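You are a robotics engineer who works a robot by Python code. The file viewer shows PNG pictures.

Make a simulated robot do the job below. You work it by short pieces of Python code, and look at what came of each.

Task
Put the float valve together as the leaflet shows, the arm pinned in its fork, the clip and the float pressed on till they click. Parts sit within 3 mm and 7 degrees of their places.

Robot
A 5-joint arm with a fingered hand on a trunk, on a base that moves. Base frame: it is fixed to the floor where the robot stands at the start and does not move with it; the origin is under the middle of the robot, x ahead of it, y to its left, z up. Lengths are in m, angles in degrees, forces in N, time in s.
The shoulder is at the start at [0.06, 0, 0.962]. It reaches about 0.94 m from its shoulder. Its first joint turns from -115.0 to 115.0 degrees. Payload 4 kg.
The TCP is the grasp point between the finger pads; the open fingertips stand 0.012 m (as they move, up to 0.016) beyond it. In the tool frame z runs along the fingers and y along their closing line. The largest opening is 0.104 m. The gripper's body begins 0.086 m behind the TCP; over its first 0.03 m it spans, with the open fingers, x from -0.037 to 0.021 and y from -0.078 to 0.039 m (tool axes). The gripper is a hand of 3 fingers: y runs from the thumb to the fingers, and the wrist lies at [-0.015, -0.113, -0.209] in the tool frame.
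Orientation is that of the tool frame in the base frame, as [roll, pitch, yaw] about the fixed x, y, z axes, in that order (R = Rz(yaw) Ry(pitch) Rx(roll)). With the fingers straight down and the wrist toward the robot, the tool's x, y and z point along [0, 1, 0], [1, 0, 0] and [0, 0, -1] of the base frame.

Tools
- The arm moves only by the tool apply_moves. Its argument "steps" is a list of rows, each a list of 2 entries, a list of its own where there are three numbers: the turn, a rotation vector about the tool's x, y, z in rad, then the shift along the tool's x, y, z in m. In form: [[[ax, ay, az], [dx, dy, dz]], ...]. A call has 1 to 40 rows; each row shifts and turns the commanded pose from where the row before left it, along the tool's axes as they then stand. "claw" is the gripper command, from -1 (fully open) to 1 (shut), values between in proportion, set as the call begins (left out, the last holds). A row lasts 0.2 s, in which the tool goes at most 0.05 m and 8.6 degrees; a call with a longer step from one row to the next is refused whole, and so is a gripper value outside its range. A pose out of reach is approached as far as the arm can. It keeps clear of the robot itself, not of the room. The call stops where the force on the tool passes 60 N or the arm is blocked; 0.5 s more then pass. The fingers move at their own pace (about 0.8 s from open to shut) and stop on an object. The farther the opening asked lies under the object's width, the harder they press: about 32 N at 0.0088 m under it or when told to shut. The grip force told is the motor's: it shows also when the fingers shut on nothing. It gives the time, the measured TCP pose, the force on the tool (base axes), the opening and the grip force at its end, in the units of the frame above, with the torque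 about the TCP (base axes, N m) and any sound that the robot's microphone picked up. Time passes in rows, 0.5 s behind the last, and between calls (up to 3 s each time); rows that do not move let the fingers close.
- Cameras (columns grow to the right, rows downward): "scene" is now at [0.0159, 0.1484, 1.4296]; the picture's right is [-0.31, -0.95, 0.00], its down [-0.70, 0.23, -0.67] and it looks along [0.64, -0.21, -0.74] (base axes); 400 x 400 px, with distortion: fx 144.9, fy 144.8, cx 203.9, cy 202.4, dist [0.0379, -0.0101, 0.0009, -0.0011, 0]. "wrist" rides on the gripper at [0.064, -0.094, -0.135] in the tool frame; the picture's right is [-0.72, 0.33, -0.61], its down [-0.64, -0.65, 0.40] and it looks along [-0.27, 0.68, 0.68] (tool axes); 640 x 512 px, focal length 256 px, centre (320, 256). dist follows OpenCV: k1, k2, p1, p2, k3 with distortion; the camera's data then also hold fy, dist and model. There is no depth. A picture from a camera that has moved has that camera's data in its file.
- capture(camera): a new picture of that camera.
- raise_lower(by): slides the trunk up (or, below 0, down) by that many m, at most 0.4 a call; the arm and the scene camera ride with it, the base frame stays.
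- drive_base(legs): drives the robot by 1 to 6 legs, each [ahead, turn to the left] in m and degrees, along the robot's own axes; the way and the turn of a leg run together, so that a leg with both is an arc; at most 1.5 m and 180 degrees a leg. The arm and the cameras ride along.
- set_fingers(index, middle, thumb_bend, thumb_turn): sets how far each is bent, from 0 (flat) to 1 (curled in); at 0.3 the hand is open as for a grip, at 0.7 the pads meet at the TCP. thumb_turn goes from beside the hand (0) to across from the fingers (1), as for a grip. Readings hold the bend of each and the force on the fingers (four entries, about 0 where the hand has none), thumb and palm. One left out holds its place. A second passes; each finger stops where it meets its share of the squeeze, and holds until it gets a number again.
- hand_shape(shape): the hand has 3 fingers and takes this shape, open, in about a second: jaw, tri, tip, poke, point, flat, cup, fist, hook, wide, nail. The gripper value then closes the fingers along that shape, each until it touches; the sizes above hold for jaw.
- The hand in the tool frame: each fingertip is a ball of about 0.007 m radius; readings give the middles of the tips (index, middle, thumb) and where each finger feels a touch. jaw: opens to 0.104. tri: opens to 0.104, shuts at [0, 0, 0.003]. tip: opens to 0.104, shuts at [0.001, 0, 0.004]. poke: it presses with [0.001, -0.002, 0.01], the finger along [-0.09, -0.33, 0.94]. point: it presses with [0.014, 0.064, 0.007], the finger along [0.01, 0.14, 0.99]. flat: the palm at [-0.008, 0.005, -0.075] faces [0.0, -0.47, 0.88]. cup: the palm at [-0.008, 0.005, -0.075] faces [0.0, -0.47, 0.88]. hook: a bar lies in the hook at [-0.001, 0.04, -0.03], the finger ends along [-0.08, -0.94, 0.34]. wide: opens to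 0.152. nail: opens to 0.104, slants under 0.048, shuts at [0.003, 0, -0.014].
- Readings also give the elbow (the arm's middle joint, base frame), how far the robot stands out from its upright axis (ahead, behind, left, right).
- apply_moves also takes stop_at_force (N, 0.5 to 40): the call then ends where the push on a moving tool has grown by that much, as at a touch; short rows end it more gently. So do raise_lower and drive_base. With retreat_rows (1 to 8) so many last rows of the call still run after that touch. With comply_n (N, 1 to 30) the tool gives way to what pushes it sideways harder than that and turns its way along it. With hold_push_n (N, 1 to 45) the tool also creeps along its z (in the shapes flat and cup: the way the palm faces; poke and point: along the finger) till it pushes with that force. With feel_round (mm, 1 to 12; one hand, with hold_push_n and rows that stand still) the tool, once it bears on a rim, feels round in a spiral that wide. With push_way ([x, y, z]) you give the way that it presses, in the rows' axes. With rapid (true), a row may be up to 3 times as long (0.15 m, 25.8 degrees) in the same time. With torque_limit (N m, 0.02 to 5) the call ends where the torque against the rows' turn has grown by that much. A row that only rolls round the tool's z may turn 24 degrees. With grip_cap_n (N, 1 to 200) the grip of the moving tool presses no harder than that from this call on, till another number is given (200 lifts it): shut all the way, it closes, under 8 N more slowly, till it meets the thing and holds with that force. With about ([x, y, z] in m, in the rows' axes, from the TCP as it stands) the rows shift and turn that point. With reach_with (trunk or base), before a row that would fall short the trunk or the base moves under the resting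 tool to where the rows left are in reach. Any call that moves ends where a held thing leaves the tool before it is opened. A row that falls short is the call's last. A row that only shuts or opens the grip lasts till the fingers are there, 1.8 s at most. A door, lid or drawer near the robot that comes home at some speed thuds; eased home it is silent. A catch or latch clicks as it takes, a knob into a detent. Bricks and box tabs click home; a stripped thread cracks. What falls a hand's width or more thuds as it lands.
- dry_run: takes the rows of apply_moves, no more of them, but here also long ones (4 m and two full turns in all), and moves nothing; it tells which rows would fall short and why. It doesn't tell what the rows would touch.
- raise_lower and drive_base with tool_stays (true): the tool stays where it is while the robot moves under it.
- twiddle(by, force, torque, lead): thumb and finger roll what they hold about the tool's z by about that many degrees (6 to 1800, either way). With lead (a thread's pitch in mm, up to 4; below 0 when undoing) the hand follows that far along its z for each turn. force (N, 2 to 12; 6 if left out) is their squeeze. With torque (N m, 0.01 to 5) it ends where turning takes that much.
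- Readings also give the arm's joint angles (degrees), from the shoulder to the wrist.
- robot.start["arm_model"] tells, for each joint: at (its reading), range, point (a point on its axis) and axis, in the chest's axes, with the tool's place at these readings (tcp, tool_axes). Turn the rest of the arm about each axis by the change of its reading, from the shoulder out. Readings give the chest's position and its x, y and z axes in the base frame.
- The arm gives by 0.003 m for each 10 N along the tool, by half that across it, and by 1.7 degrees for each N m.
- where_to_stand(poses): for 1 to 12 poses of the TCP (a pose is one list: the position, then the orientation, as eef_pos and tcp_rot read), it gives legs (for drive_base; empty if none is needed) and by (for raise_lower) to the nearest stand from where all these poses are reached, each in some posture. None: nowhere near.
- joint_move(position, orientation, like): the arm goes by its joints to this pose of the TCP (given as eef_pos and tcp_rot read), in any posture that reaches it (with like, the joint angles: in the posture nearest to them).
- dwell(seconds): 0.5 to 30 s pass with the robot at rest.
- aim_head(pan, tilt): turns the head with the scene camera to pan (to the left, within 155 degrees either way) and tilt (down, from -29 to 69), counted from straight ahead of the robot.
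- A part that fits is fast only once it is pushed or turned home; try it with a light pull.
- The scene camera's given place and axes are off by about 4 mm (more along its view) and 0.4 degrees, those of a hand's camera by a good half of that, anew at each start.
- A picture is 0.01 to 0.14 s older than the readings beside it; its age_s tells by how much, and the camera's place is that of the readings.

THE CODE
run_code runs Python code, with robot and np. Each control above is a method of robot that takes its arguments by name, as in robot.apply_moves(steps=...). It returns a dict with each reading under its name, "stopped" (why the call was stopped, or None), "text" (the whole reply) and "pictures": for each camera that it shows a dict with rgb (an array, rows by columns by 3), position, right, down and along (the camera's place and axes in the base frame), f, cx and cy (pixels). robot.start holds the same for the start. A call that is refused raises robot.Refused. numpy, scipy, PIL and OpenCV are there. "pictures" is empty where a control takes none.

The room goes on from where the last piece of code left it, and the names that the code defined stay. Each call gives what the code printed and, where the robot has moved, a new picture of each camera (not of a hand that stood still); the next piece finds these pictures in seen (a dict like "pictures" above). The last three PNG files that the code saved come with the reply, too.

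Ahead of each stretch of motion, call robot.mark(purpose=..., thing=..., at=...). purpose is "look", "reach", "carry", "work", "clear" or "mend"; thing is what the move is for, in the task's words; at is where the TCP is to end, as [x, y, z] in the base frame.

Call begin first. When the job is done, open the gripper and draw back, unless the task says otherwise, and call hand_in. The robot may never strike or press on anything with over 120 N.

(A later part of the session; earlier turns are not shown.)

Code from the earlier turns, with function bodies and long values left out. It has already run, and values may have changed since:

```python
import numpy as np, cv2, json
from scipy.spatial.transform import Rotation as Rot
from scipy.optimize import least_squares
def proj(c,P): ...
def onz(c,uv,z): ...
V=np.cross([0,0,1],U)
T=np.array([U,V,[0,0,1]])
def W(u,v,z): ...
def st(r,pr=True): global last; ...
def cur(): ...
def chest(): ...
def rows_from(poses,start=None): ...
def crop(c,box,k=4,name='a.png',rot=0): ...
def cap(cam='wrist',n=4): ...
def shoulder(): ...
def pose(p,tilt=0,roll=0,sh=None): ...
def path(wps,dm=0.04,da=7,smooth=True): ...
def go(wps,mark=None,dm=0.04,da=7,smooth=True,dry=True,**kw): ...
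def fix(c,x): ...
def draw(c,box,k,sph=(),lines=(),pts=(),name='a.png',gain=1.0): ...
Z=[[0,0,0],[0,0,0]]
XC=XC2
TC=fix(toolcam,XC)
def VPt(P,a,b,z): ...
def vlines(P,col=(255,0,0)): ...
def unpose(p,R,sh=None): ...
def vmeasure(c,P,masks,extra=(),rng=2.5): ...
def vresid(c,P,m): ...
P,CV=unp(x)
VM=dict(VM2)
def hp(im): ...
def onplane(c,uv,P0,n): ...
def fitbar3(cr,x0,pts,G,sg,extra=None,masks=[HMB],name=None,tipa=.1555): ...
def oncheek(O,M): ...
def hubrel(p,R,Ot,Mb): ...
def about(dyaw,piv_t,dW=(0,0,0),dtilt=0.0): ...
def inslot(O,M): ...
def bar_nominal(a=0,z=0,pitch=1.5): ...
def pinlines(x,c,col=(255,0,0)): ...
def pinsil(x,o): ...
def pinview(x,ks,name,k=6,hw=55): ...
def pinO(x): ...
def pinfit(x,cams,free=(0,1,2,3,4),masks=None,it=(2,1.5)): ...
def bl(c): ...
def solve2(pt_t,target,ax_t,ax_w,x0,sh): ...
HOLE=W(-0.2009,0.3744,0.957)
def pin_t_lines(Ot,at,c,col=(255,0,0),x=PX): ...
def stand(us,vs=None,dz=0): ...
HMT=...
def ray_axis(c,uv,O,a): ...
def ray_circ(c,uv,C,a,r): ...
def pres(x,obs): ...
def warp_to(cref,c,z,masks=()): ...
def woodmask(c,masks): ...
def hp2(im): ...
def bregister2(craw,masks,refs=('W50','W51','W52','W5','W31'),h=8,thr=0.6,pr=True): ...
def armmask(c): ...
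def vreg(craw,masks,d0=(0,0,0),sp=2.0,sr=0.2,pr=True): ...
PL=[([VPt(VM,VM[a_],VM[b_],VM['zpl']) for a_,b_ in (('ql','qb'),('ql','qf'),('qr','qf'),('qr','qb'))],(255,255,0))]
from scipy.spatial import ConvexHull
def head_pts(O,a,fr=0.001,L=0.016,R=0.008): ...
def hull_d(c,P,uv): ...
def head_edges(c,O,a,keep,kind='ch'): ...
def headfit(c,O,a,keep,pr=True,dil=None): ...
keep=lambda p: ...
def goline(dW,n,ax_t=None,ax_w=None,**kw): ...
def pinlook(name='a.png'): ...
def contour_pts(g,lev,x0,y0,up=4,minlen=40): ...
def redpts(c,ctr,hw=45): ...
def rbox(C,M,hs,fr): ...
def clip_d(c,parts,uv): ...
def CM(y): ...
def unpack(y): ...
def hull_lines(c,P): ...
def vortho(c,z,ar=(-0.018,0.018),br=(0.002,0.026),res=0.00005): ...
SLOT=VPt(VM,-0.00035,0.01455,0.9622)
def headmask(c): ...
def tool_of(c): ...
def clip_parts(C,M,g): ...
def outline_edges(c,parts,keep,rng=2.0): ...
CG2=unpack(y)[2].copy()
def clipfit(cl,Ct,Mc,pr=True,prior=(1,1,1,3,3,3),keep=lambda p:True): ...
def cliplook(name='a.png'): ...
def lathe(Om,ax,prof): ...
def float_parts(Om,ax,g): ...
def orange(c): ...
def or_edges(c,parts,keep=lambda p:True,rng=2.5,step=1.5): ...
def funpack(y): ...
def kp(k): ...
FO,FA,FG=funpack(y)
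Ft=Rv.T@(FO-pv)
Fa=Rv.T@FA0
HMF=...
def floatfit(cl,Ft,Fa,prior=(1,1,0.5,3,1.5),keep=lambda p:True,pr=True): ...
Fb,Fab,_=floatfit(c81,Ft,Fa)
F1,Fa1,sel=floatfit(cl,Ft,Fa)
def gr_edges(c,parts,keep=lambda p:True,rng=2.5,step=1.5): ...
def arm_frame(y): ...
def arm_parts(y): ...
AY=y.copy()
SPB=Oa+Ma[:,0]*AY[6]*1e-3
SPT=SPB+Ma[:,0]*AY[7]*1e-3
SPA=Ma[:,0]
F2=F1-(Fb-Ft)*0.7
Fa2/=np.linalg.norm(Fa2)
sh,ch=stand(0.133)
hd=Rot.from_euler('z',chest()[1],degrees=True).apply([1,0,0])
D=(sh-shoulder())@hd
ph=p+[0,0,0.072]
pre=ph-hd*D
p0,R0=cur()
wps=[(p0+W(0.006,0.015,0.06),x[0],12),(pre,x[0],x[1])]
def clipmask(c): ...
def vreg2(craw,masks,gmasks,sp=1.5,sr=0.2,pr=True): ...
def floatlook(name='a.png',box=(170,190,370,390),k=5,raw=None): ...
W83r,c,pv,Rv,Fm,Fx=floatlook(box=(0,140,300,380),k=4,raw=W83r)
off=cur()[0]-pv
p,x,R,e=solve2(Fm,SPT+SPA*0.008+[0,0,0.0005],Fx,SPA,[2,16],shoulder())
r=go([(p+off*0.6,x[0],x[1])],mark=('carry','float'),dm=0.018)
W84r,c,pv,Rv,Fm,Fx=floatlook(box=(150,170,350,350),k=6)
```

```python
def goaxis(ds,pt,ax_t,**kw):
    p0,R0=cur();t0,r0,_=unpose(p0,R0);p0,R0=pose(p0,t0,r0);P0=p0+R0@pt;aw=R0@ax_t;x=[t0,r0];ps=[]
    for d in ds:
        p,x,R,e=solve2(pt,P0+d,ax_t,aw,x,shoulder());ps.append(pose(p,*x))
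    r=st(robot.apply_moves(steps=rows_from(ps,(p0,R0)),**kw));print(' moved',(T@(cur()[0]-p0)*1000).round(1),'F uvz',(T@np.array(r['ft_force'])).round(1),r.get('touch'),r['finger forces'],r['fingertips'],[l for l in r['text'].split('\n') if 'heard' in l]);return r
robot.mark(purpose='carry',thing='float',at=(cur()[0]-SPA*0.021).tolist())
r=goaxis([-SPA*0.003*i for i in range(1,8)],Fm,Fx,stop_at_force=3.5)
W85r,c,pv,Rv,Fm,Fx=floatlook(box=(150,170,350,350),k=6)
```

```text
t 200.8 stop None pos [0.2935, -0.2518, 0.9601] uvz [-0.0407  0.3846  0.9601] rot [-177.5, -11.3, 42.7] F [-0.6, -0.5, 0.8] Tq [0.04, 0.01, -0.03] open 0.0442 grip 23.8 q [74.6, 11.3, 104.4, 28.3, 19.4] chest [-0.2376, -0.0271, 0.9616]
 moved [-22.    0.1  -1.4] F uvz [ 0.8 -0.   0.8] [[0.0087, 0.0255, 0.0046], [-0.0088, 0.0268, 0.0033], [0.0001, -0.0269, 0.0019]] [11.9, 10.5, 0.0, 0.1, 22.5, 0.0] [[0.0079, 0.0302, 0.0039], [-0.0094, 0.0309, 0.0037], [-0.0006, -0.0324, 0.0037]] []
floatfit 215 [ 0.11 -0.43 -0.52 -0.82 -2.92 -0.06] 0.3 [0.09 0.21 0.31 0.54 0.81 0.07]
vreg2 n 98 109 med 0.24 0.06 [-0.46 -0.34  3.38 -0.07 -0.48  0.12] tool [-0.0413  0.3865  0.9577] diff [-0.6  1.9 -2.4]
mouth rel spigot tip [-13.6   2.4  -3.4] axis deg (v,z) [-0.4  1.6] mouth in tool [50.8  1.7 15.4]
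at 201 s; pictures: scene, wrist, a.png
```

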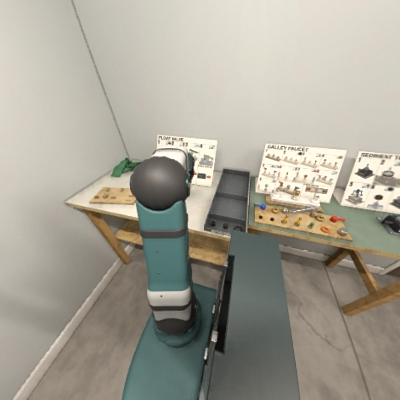

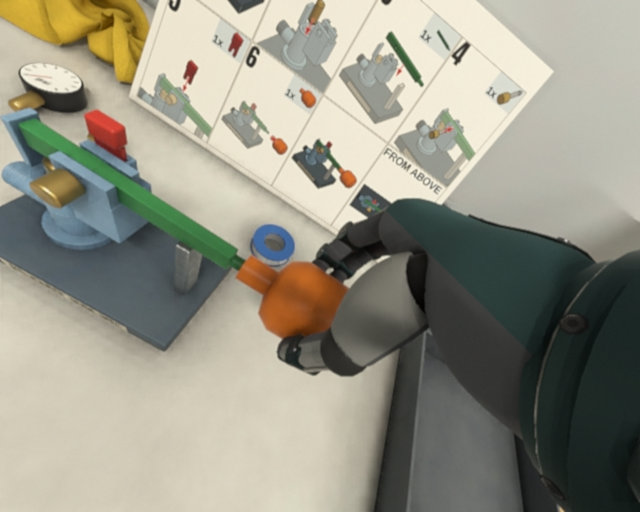

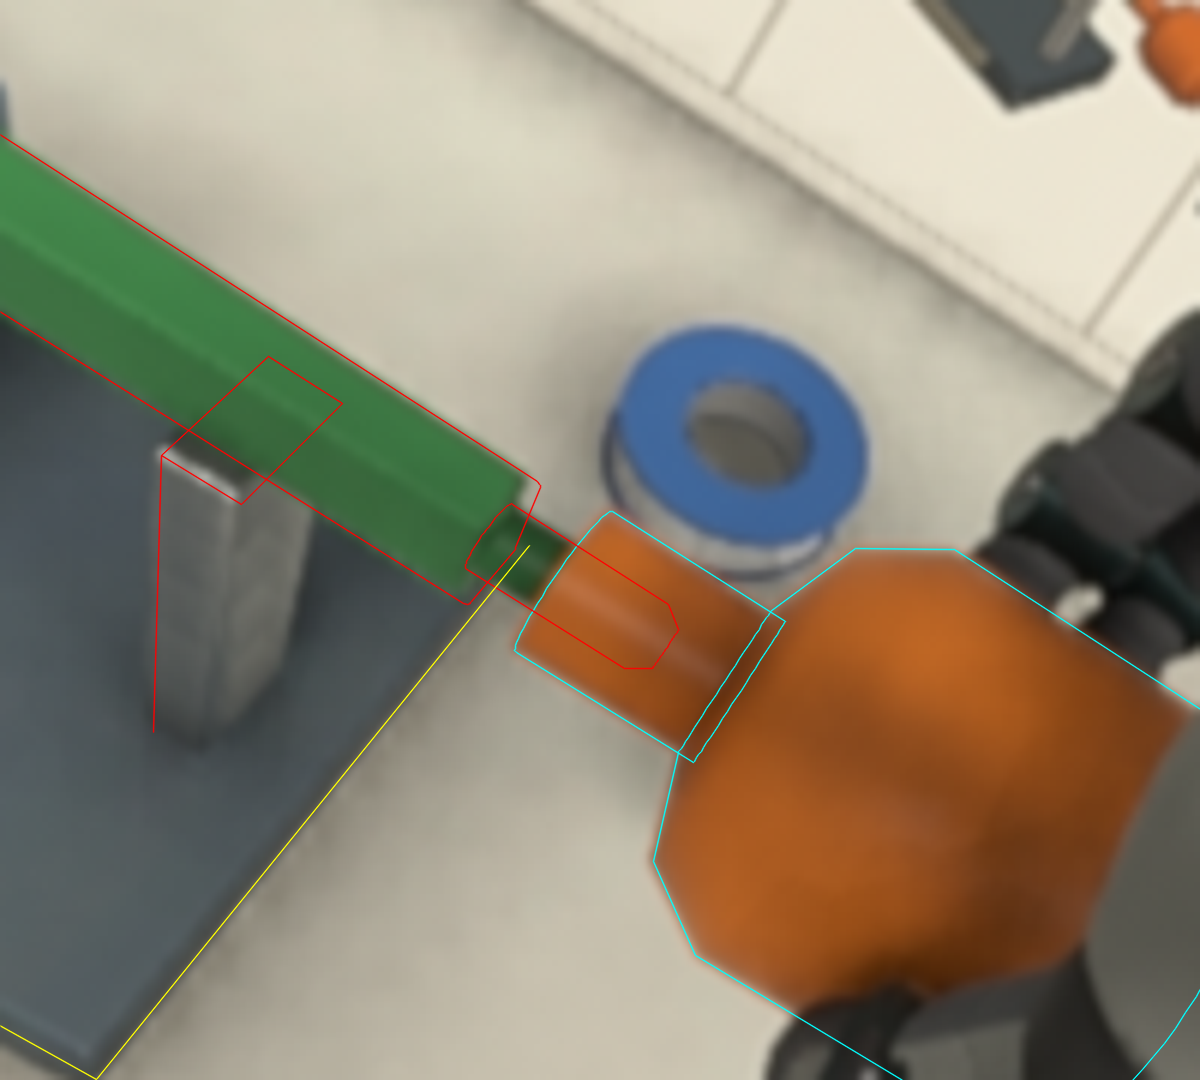

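```python
robot.mark(purpose='work',thing='float',at=(cur()[0]-SPA*0.010).tolist())
r=goaxis([-SPA*0.0015*i+[0,0,0.0003] for i in range(1,10)],F2,Fa2,stop_at_force=16)
W86r,c,pv,Rv,Fm,Fx=floatlook(box=(180,200,330,330),k=7)
```

```text
t 202.8 stop None pos [0.3002, -0.2465, 0.9605] uvz [-0.0492  0.3853  0.9605] rot [-174.6, -11.2, 42.0] F [-4.9, -6.3, -1.1] Tq [-0.08, 0.05, -0.15] open 0.0442 grip 23.8 q [73.6, 13.0, 101.2, 32.5, 20.8] chest [-0.238, -0.0277, 0.9616]
 moved [-8.5  0.7  0.4] F uvz [ 7.9  1.2 -1.1] [[0.0087, 0.0276, 0.0037], [-0.011, 0.0271, 0.0036], [-0.0006, -0.0276, 0.0022]] [12.3, 10.9, 0.0, 0.0, 22.5, 0.1] [[0.0076, 0.0311, 0.0044], [-0.0104, 0.031, 0.0035], [-0.0004, -0.0315, 0.0034]] ['heard: snap']
floatfit 211 [-0.69 -0.61 -1.08  0.17 -2.34 -0.25] 0.39 [0.13 0.24 0.37 0.73 1.1  0.11]
vreg2 n 96 105 med 0.21 0.21 [ 0.31  0.42  1.38  0.13 -0.27  0.3 ] tool [-0.05    0.3854  0.9595] diff [-0.8  0.  -1. ]
mouth rel spigot tip [-21.4   0.5  -0.5] axis deg (v,z) [0.1 0.9] mouth in tool [50.1  0.6 14.3]
at 203 s; pictures: scene, wrist, a.png
```

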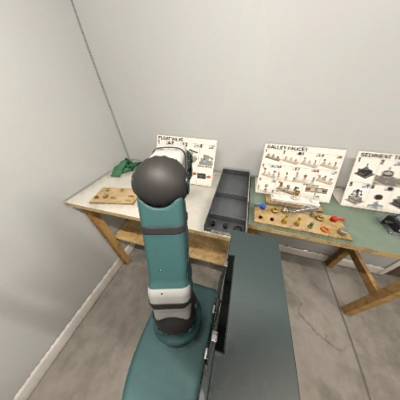

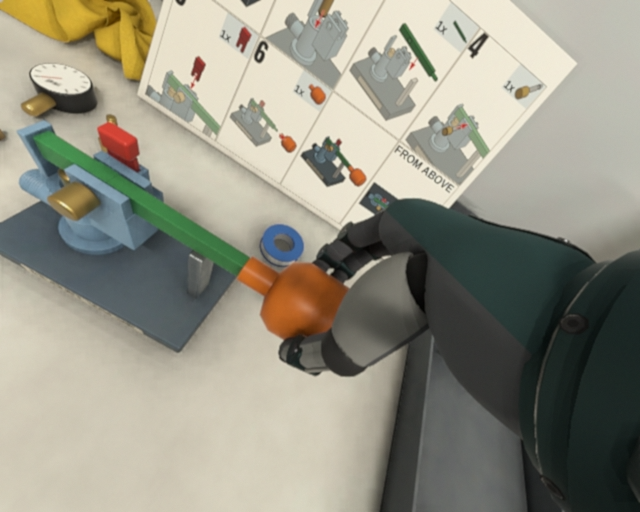

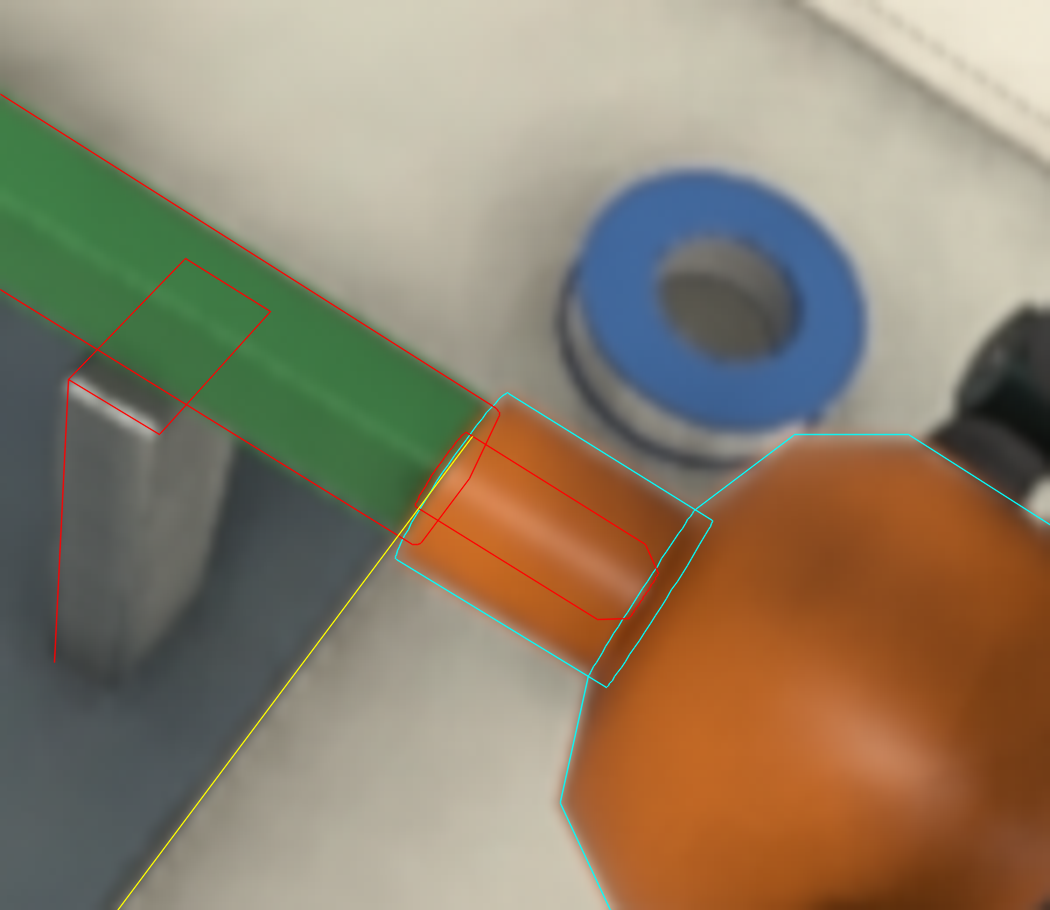

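```python
pv86=pv.copy()
robot.mark(purpose='work',thing='float',at=(cur()[0]+SPA*0.002).tolist())
r=goaxis([SPA*0.0011*i for i in range(1,9)],F2,Fa2,stop_at_force=11.5)
W87r,c,pv,Rv,Fm,Fx=floatlook(box=(180,200,330,330),k=7);print('hand moved',T@(pv-pv86)*1000)
```

```text
t 205.0 stop None pos [0.297, -0.2482, 0.9609] uvz [-0.0457  0.3843  0.9609] rot [-176.2, -11.2, 42.4] F [2.3, 4.1, -0.4] Tq [0.01, 0.01, 0.02] open 0.0441 grip 24.1 q [74.1, 11.9, 103.1, 30.1, 20.1] chest [-0.2363, -0.0251, 0.9621]
 moved [ 3.5 -1.   0.4] F uvz [-4.5 -1.4 -0.4] [[0.0075, 0.0264, 0.0036], [-0.0086, 0.0262, 0.0023], [0.0003, -0.0271, 0.0016]] [11.7, 10.4, 0.0, 0.1, 22.3, 0.1] [[0.0081, 0.0298, 0.0035], [-0.0095, 0.0308, 0.0055], [-0.0001, -0.0323, 0.0025]] []
floatfit 217 [ 0.97 -0.59 -0.74 -0.4  -2.52 -0.21] 0.36 [0.11 0.22 0.33 0.6  0.9  0.09]
vreg2 n 102 103 med 0.22 0.14 [-0.59 -0.88  1.78 -0.16 -0.39 -0.07] tool [-0.0472  0.3856  0.9596] diff [-1.4  1.2 -1.3]
mouth rel spigot tip [-20.2   0.9  -0.8] axis deg (v,z) [-0.   1.4] mouth in tool [51.8  1.2 14.8]
hand moved [2.8521 0.204  0.1136]
at 205 s; pictures: scene, wrist, a.png
```

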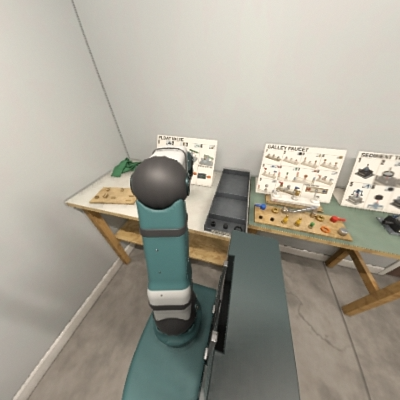

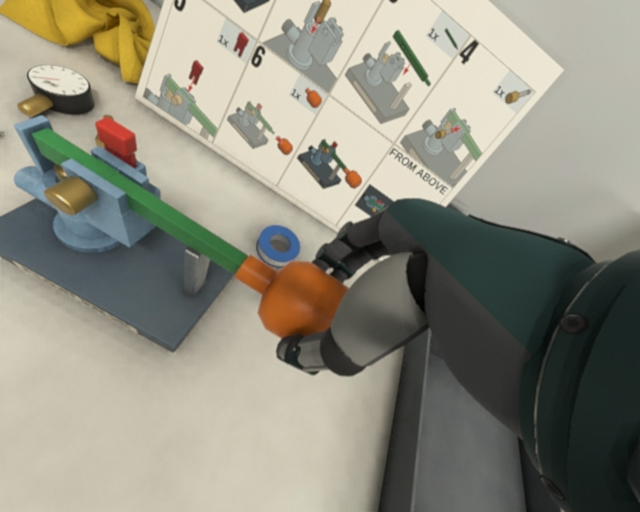

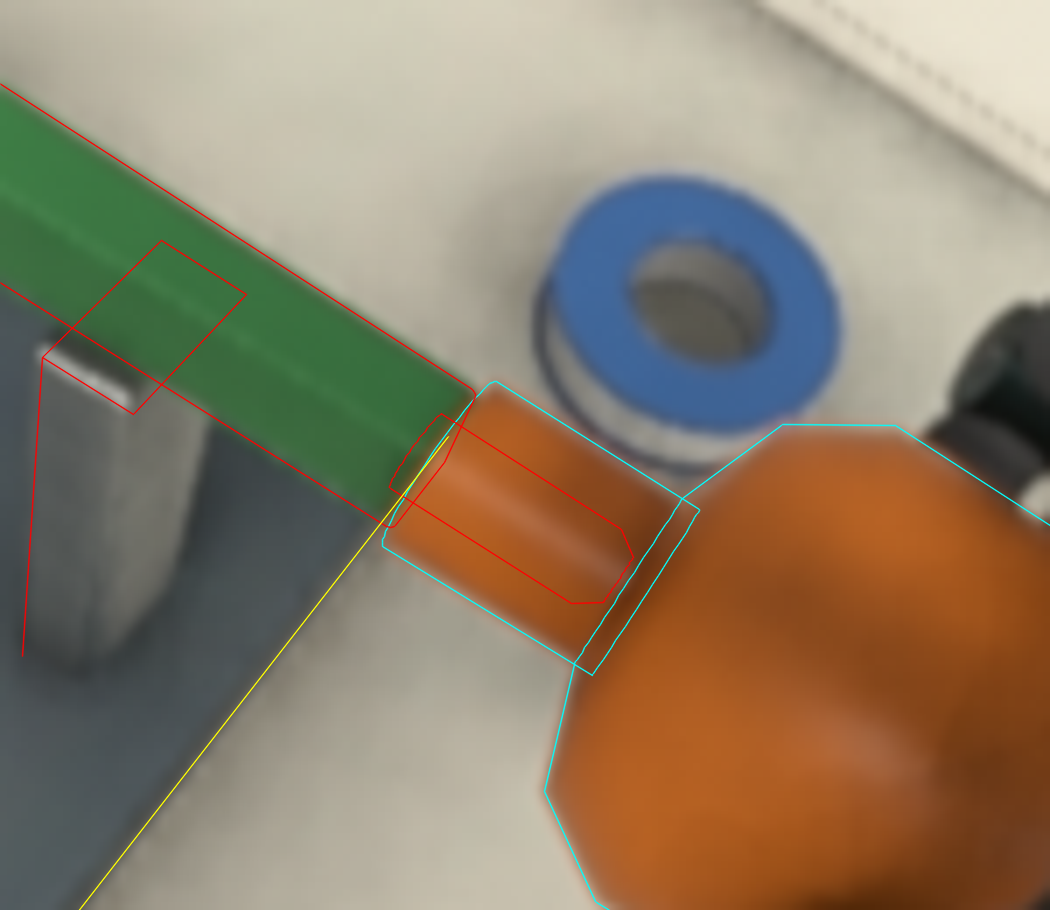

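```python
r=goaxis([-SPA*0.0028],F2,Fa2)
p0,R0=cur();t0,r0,_=unpose(p0,R0)
pe=p0+W(-0.005,-0.05,0.10)
robot.mark(purpose='clear',thing='float',at=pe.tolist())
ps=path([(p0+W(0.002,0,0.05),t0,r0),(pe,t0,r0)],0.025,6);rw=rows_from(ps);print(robot.dry_run(steps=rw)['text'])
r=st(robot.apply_moves(steps=[Z,Z]+rw,claw=-1));print([l for l in r['text'].split('\n') if 'heard' in l])
W88r=cap(n=10);crop(W88r,(0,100,400,420),3,'a.png');S=cap('scene',6);crop(S,(80,125,260,245),6,'b.png')
```

```text
t 205.7 stop None pos [0.2978, -0.2473, 0.9612] uvz [-0.0469  0.3842  0.9612] rot [-175.7, -11.3, 42.4] F [0.2, 0.2, -0.7] Tq [0.02, 0.01, -0.06] open 0.0441 grip 23.7 q [73.9, 12.2, 102.5, 30.9, 20.2] chest [-0.2364, -0.0255, 0.9621]
 moved [-1.2 -0.1  0.3] F uvz [-0.3 -0.  -0.7] [[0.0079, 0.0259, 0.0054], [-0.0095, 0.0262, 0.0027], [-0.0002, -0.0269, 0.0011]] [12.0, 10.5, 0.0, 0.0, 22.3, 0.0] [[0.0081, 0.0308, 0.0041], [-0.0095, 0.0308, 0.0055], [-0.0001, -0.0323, 0.0025]] []
every row is in reach
fingertips at the last pose, as now bent (base frame): [[0.296, -0.223, 1.056], [0.284, -0.234, 1.053], [0.246, -0.184, 1.06]]
t 212.6 stop None pos [0.269, -0.2079, 1.0618] uvz [-0.053   0.3358  1.0618] rot [-175.7, -11.2, 44.5] F [0.1, 0.4, 0.0] Tq [0.0, -0.01, -0.01] open 0.0989 grip 0.0 q [71.8, 1.5, 99.1, 45.0, 20.3] chest [-0.2365, -0.0254, 0.9621]
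[]
at 213 s; pictures: scene, wrist, a.png, b.png
```

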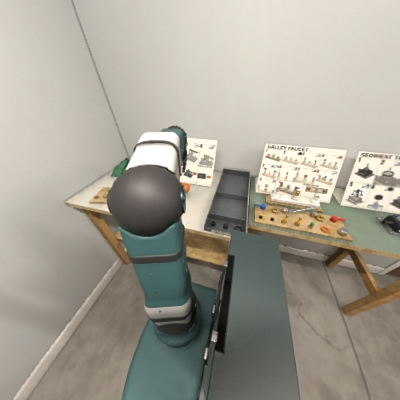

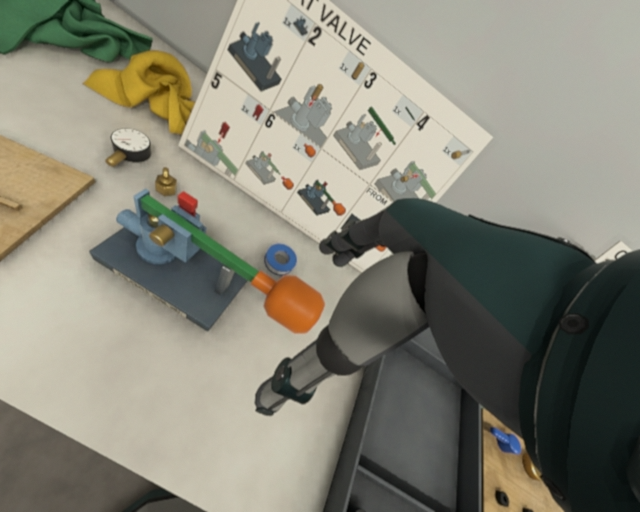

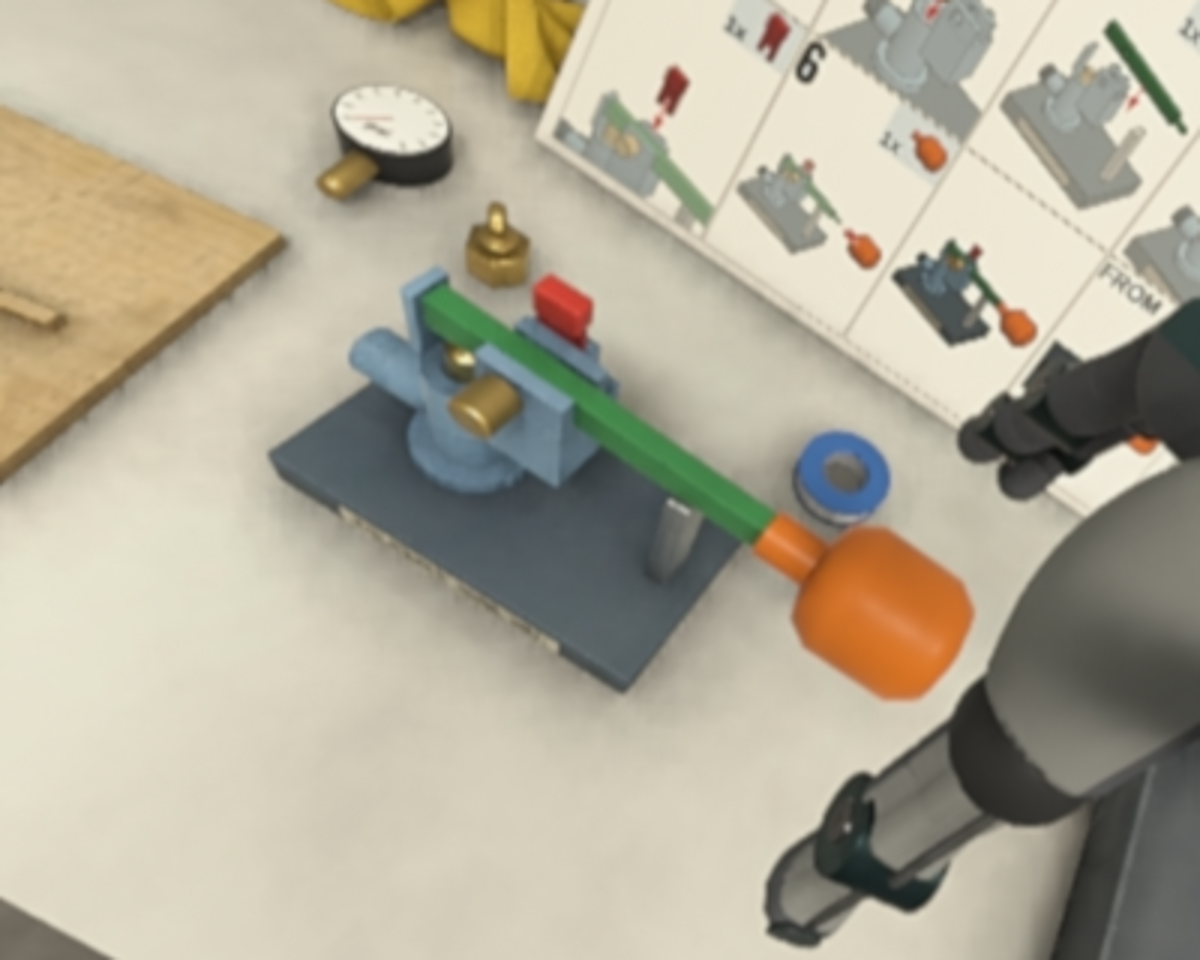

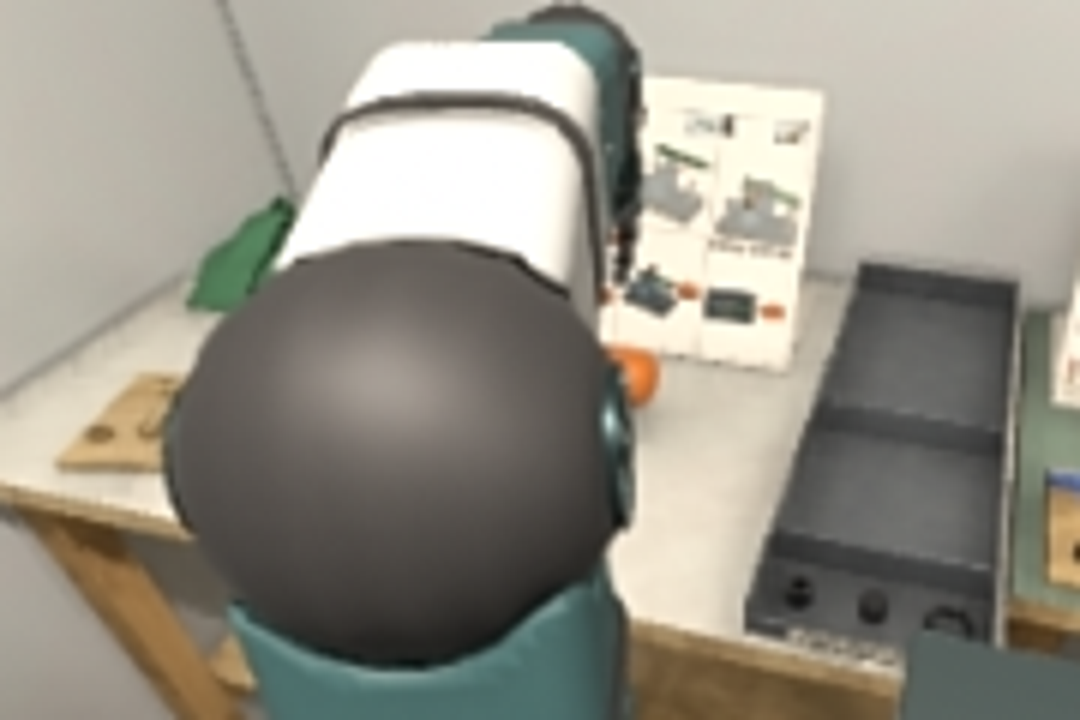

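```python
c0=fix(W88r,XC);fm=[proj(c0,P) for P in float_parts(SPB,SPA,FG)];fm=[q[ConvexHull(q).vertices].astype(np.float32) for q in fm]
c,pv,Rv=vreg2(W88r,[HMT,headmask(c0),clipmask(c0)]+fm+armmask(W88r),fm)
# pin
ev=head_edges(c,HOLE+W(-0.6,-0.8,-0.7)*1e-3,V,lambda p:True)
r=least_squares(lambda y:(hull_d(c,head_pts(HOLE+W(y[0],y[1],-0.7)*1e-3,V),ev)-y[2])/0.15,[0,0,0.],loss='soft_l1');print('pin head u,v off (mm)',r.x[:2].round(1),len(ev));yp=r.x
# clip
mk=lambda y:(SLOT+W(y[0],0.5,23.5+y[1])*1e-3,T.T@Rot.from_euler('y',y[2],degrees=True).as_matrix())
y=np.zeros(3)
for it in range(2):
    sel=outline_edges(c,clip_parts(*mk(y),CG2),lambda p:onplane(c,p,VPt(VM,0,0.0119,0.96),V)[2]>0.969);y=least_squares(lambda y:clip_d(c,clip_parts(*mk(y),CG2),sel)/0.3,y,loss='soft_l1').x
print('clip vs snapped pose: u, z mm, lean deg',y.round(1));yc=y
# float
def mkf(y):
    ax=SPA+[0,0,np.radians(y[2])];ax/=np.linalg.norm(ax);return SPB+SPA*y[0]*1e-3+[0,0,y[1]*1e-3],ax
y=np.zeros(3)
for rg in (3.5,2):
    sel=or_edges(c,float_parts(*mkf(y),FG),rng=rg,step=1);y=least_squares(lambda y:clip_d(c,float_parts(*mkf(y),FG),sel)/0.4,y,loss='soft_l1').x
print('float vs arm shoulder: along, z mm, pitch deg',y.round(1))
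L_=[(hull_lines(c,P),(0,255,255)) for P in float_parts(*mkf(y),FG)+clip_parts(*mk(yc),CG2)[:1]+[head_pts(HOLE+W(yp[0],yp[1],-0.7)*1e-3,V)]]+[(hull_lines(c,arm_parts(AY)[0]),(255,0,0))]
draw(c,(100,175,340,345),5,lines=L_,name='a.png');draw(c,(120,180,210,260),11,name='b.png');
```

```text
vreg2 n 94 63 med 0.13 0.09 [ 0.77 -1.02  2.46 -0.07 -0.21 -0.41] tool [-0.0536  0.337   1.0611] diff [-0.6  1.2 -0.7]
pin head u,v off (mm) [-0.  -0.6] 70
clip vs snapped pose: u, z mm, lean deg [-0.9 -0.7 -2.4]
float vs arm shoulder: along, z mm, pitch deg [-0.7  0.5  0.4]
at 213 s; pictures: a.png, b.png
```

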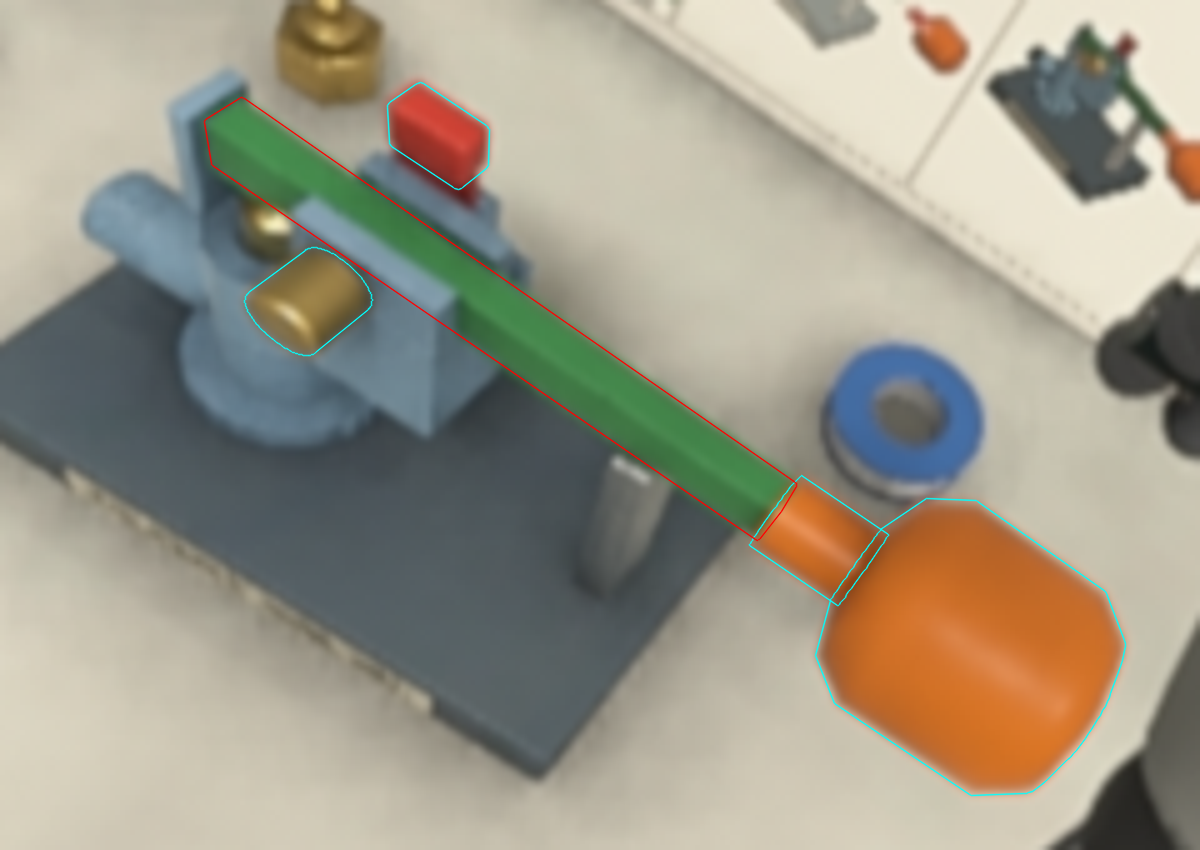

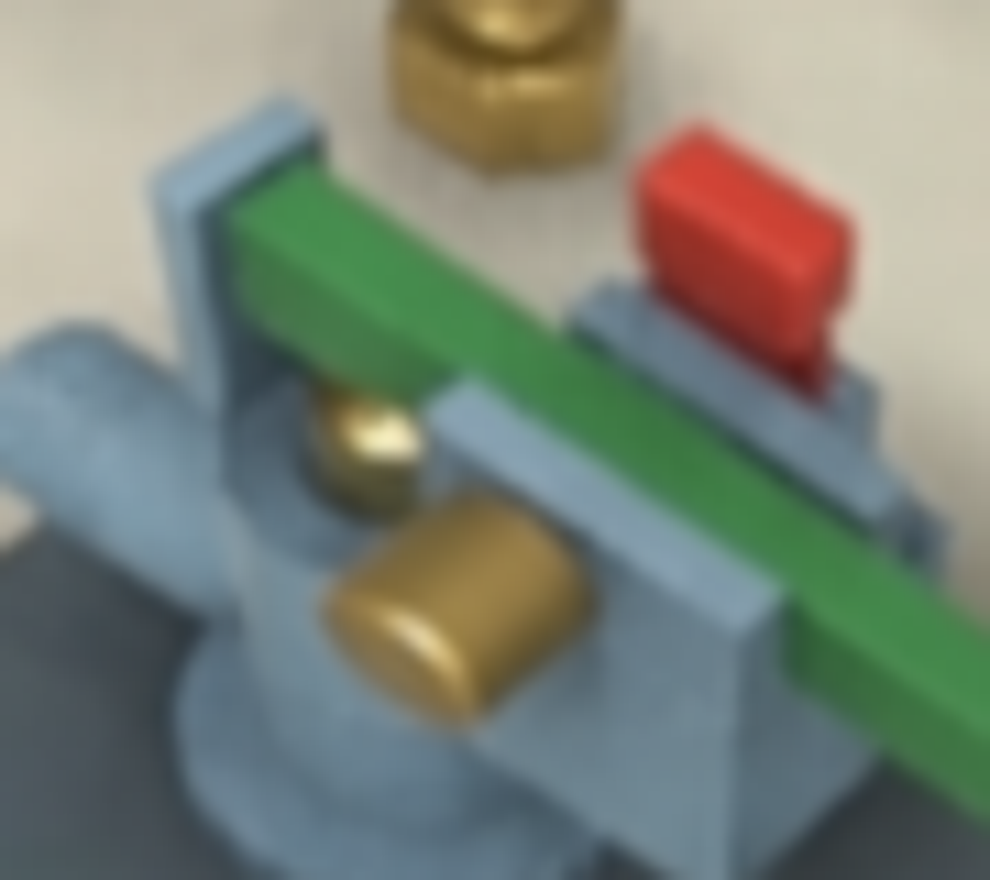

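Request:
hand_in()

```text
Handed in.
```

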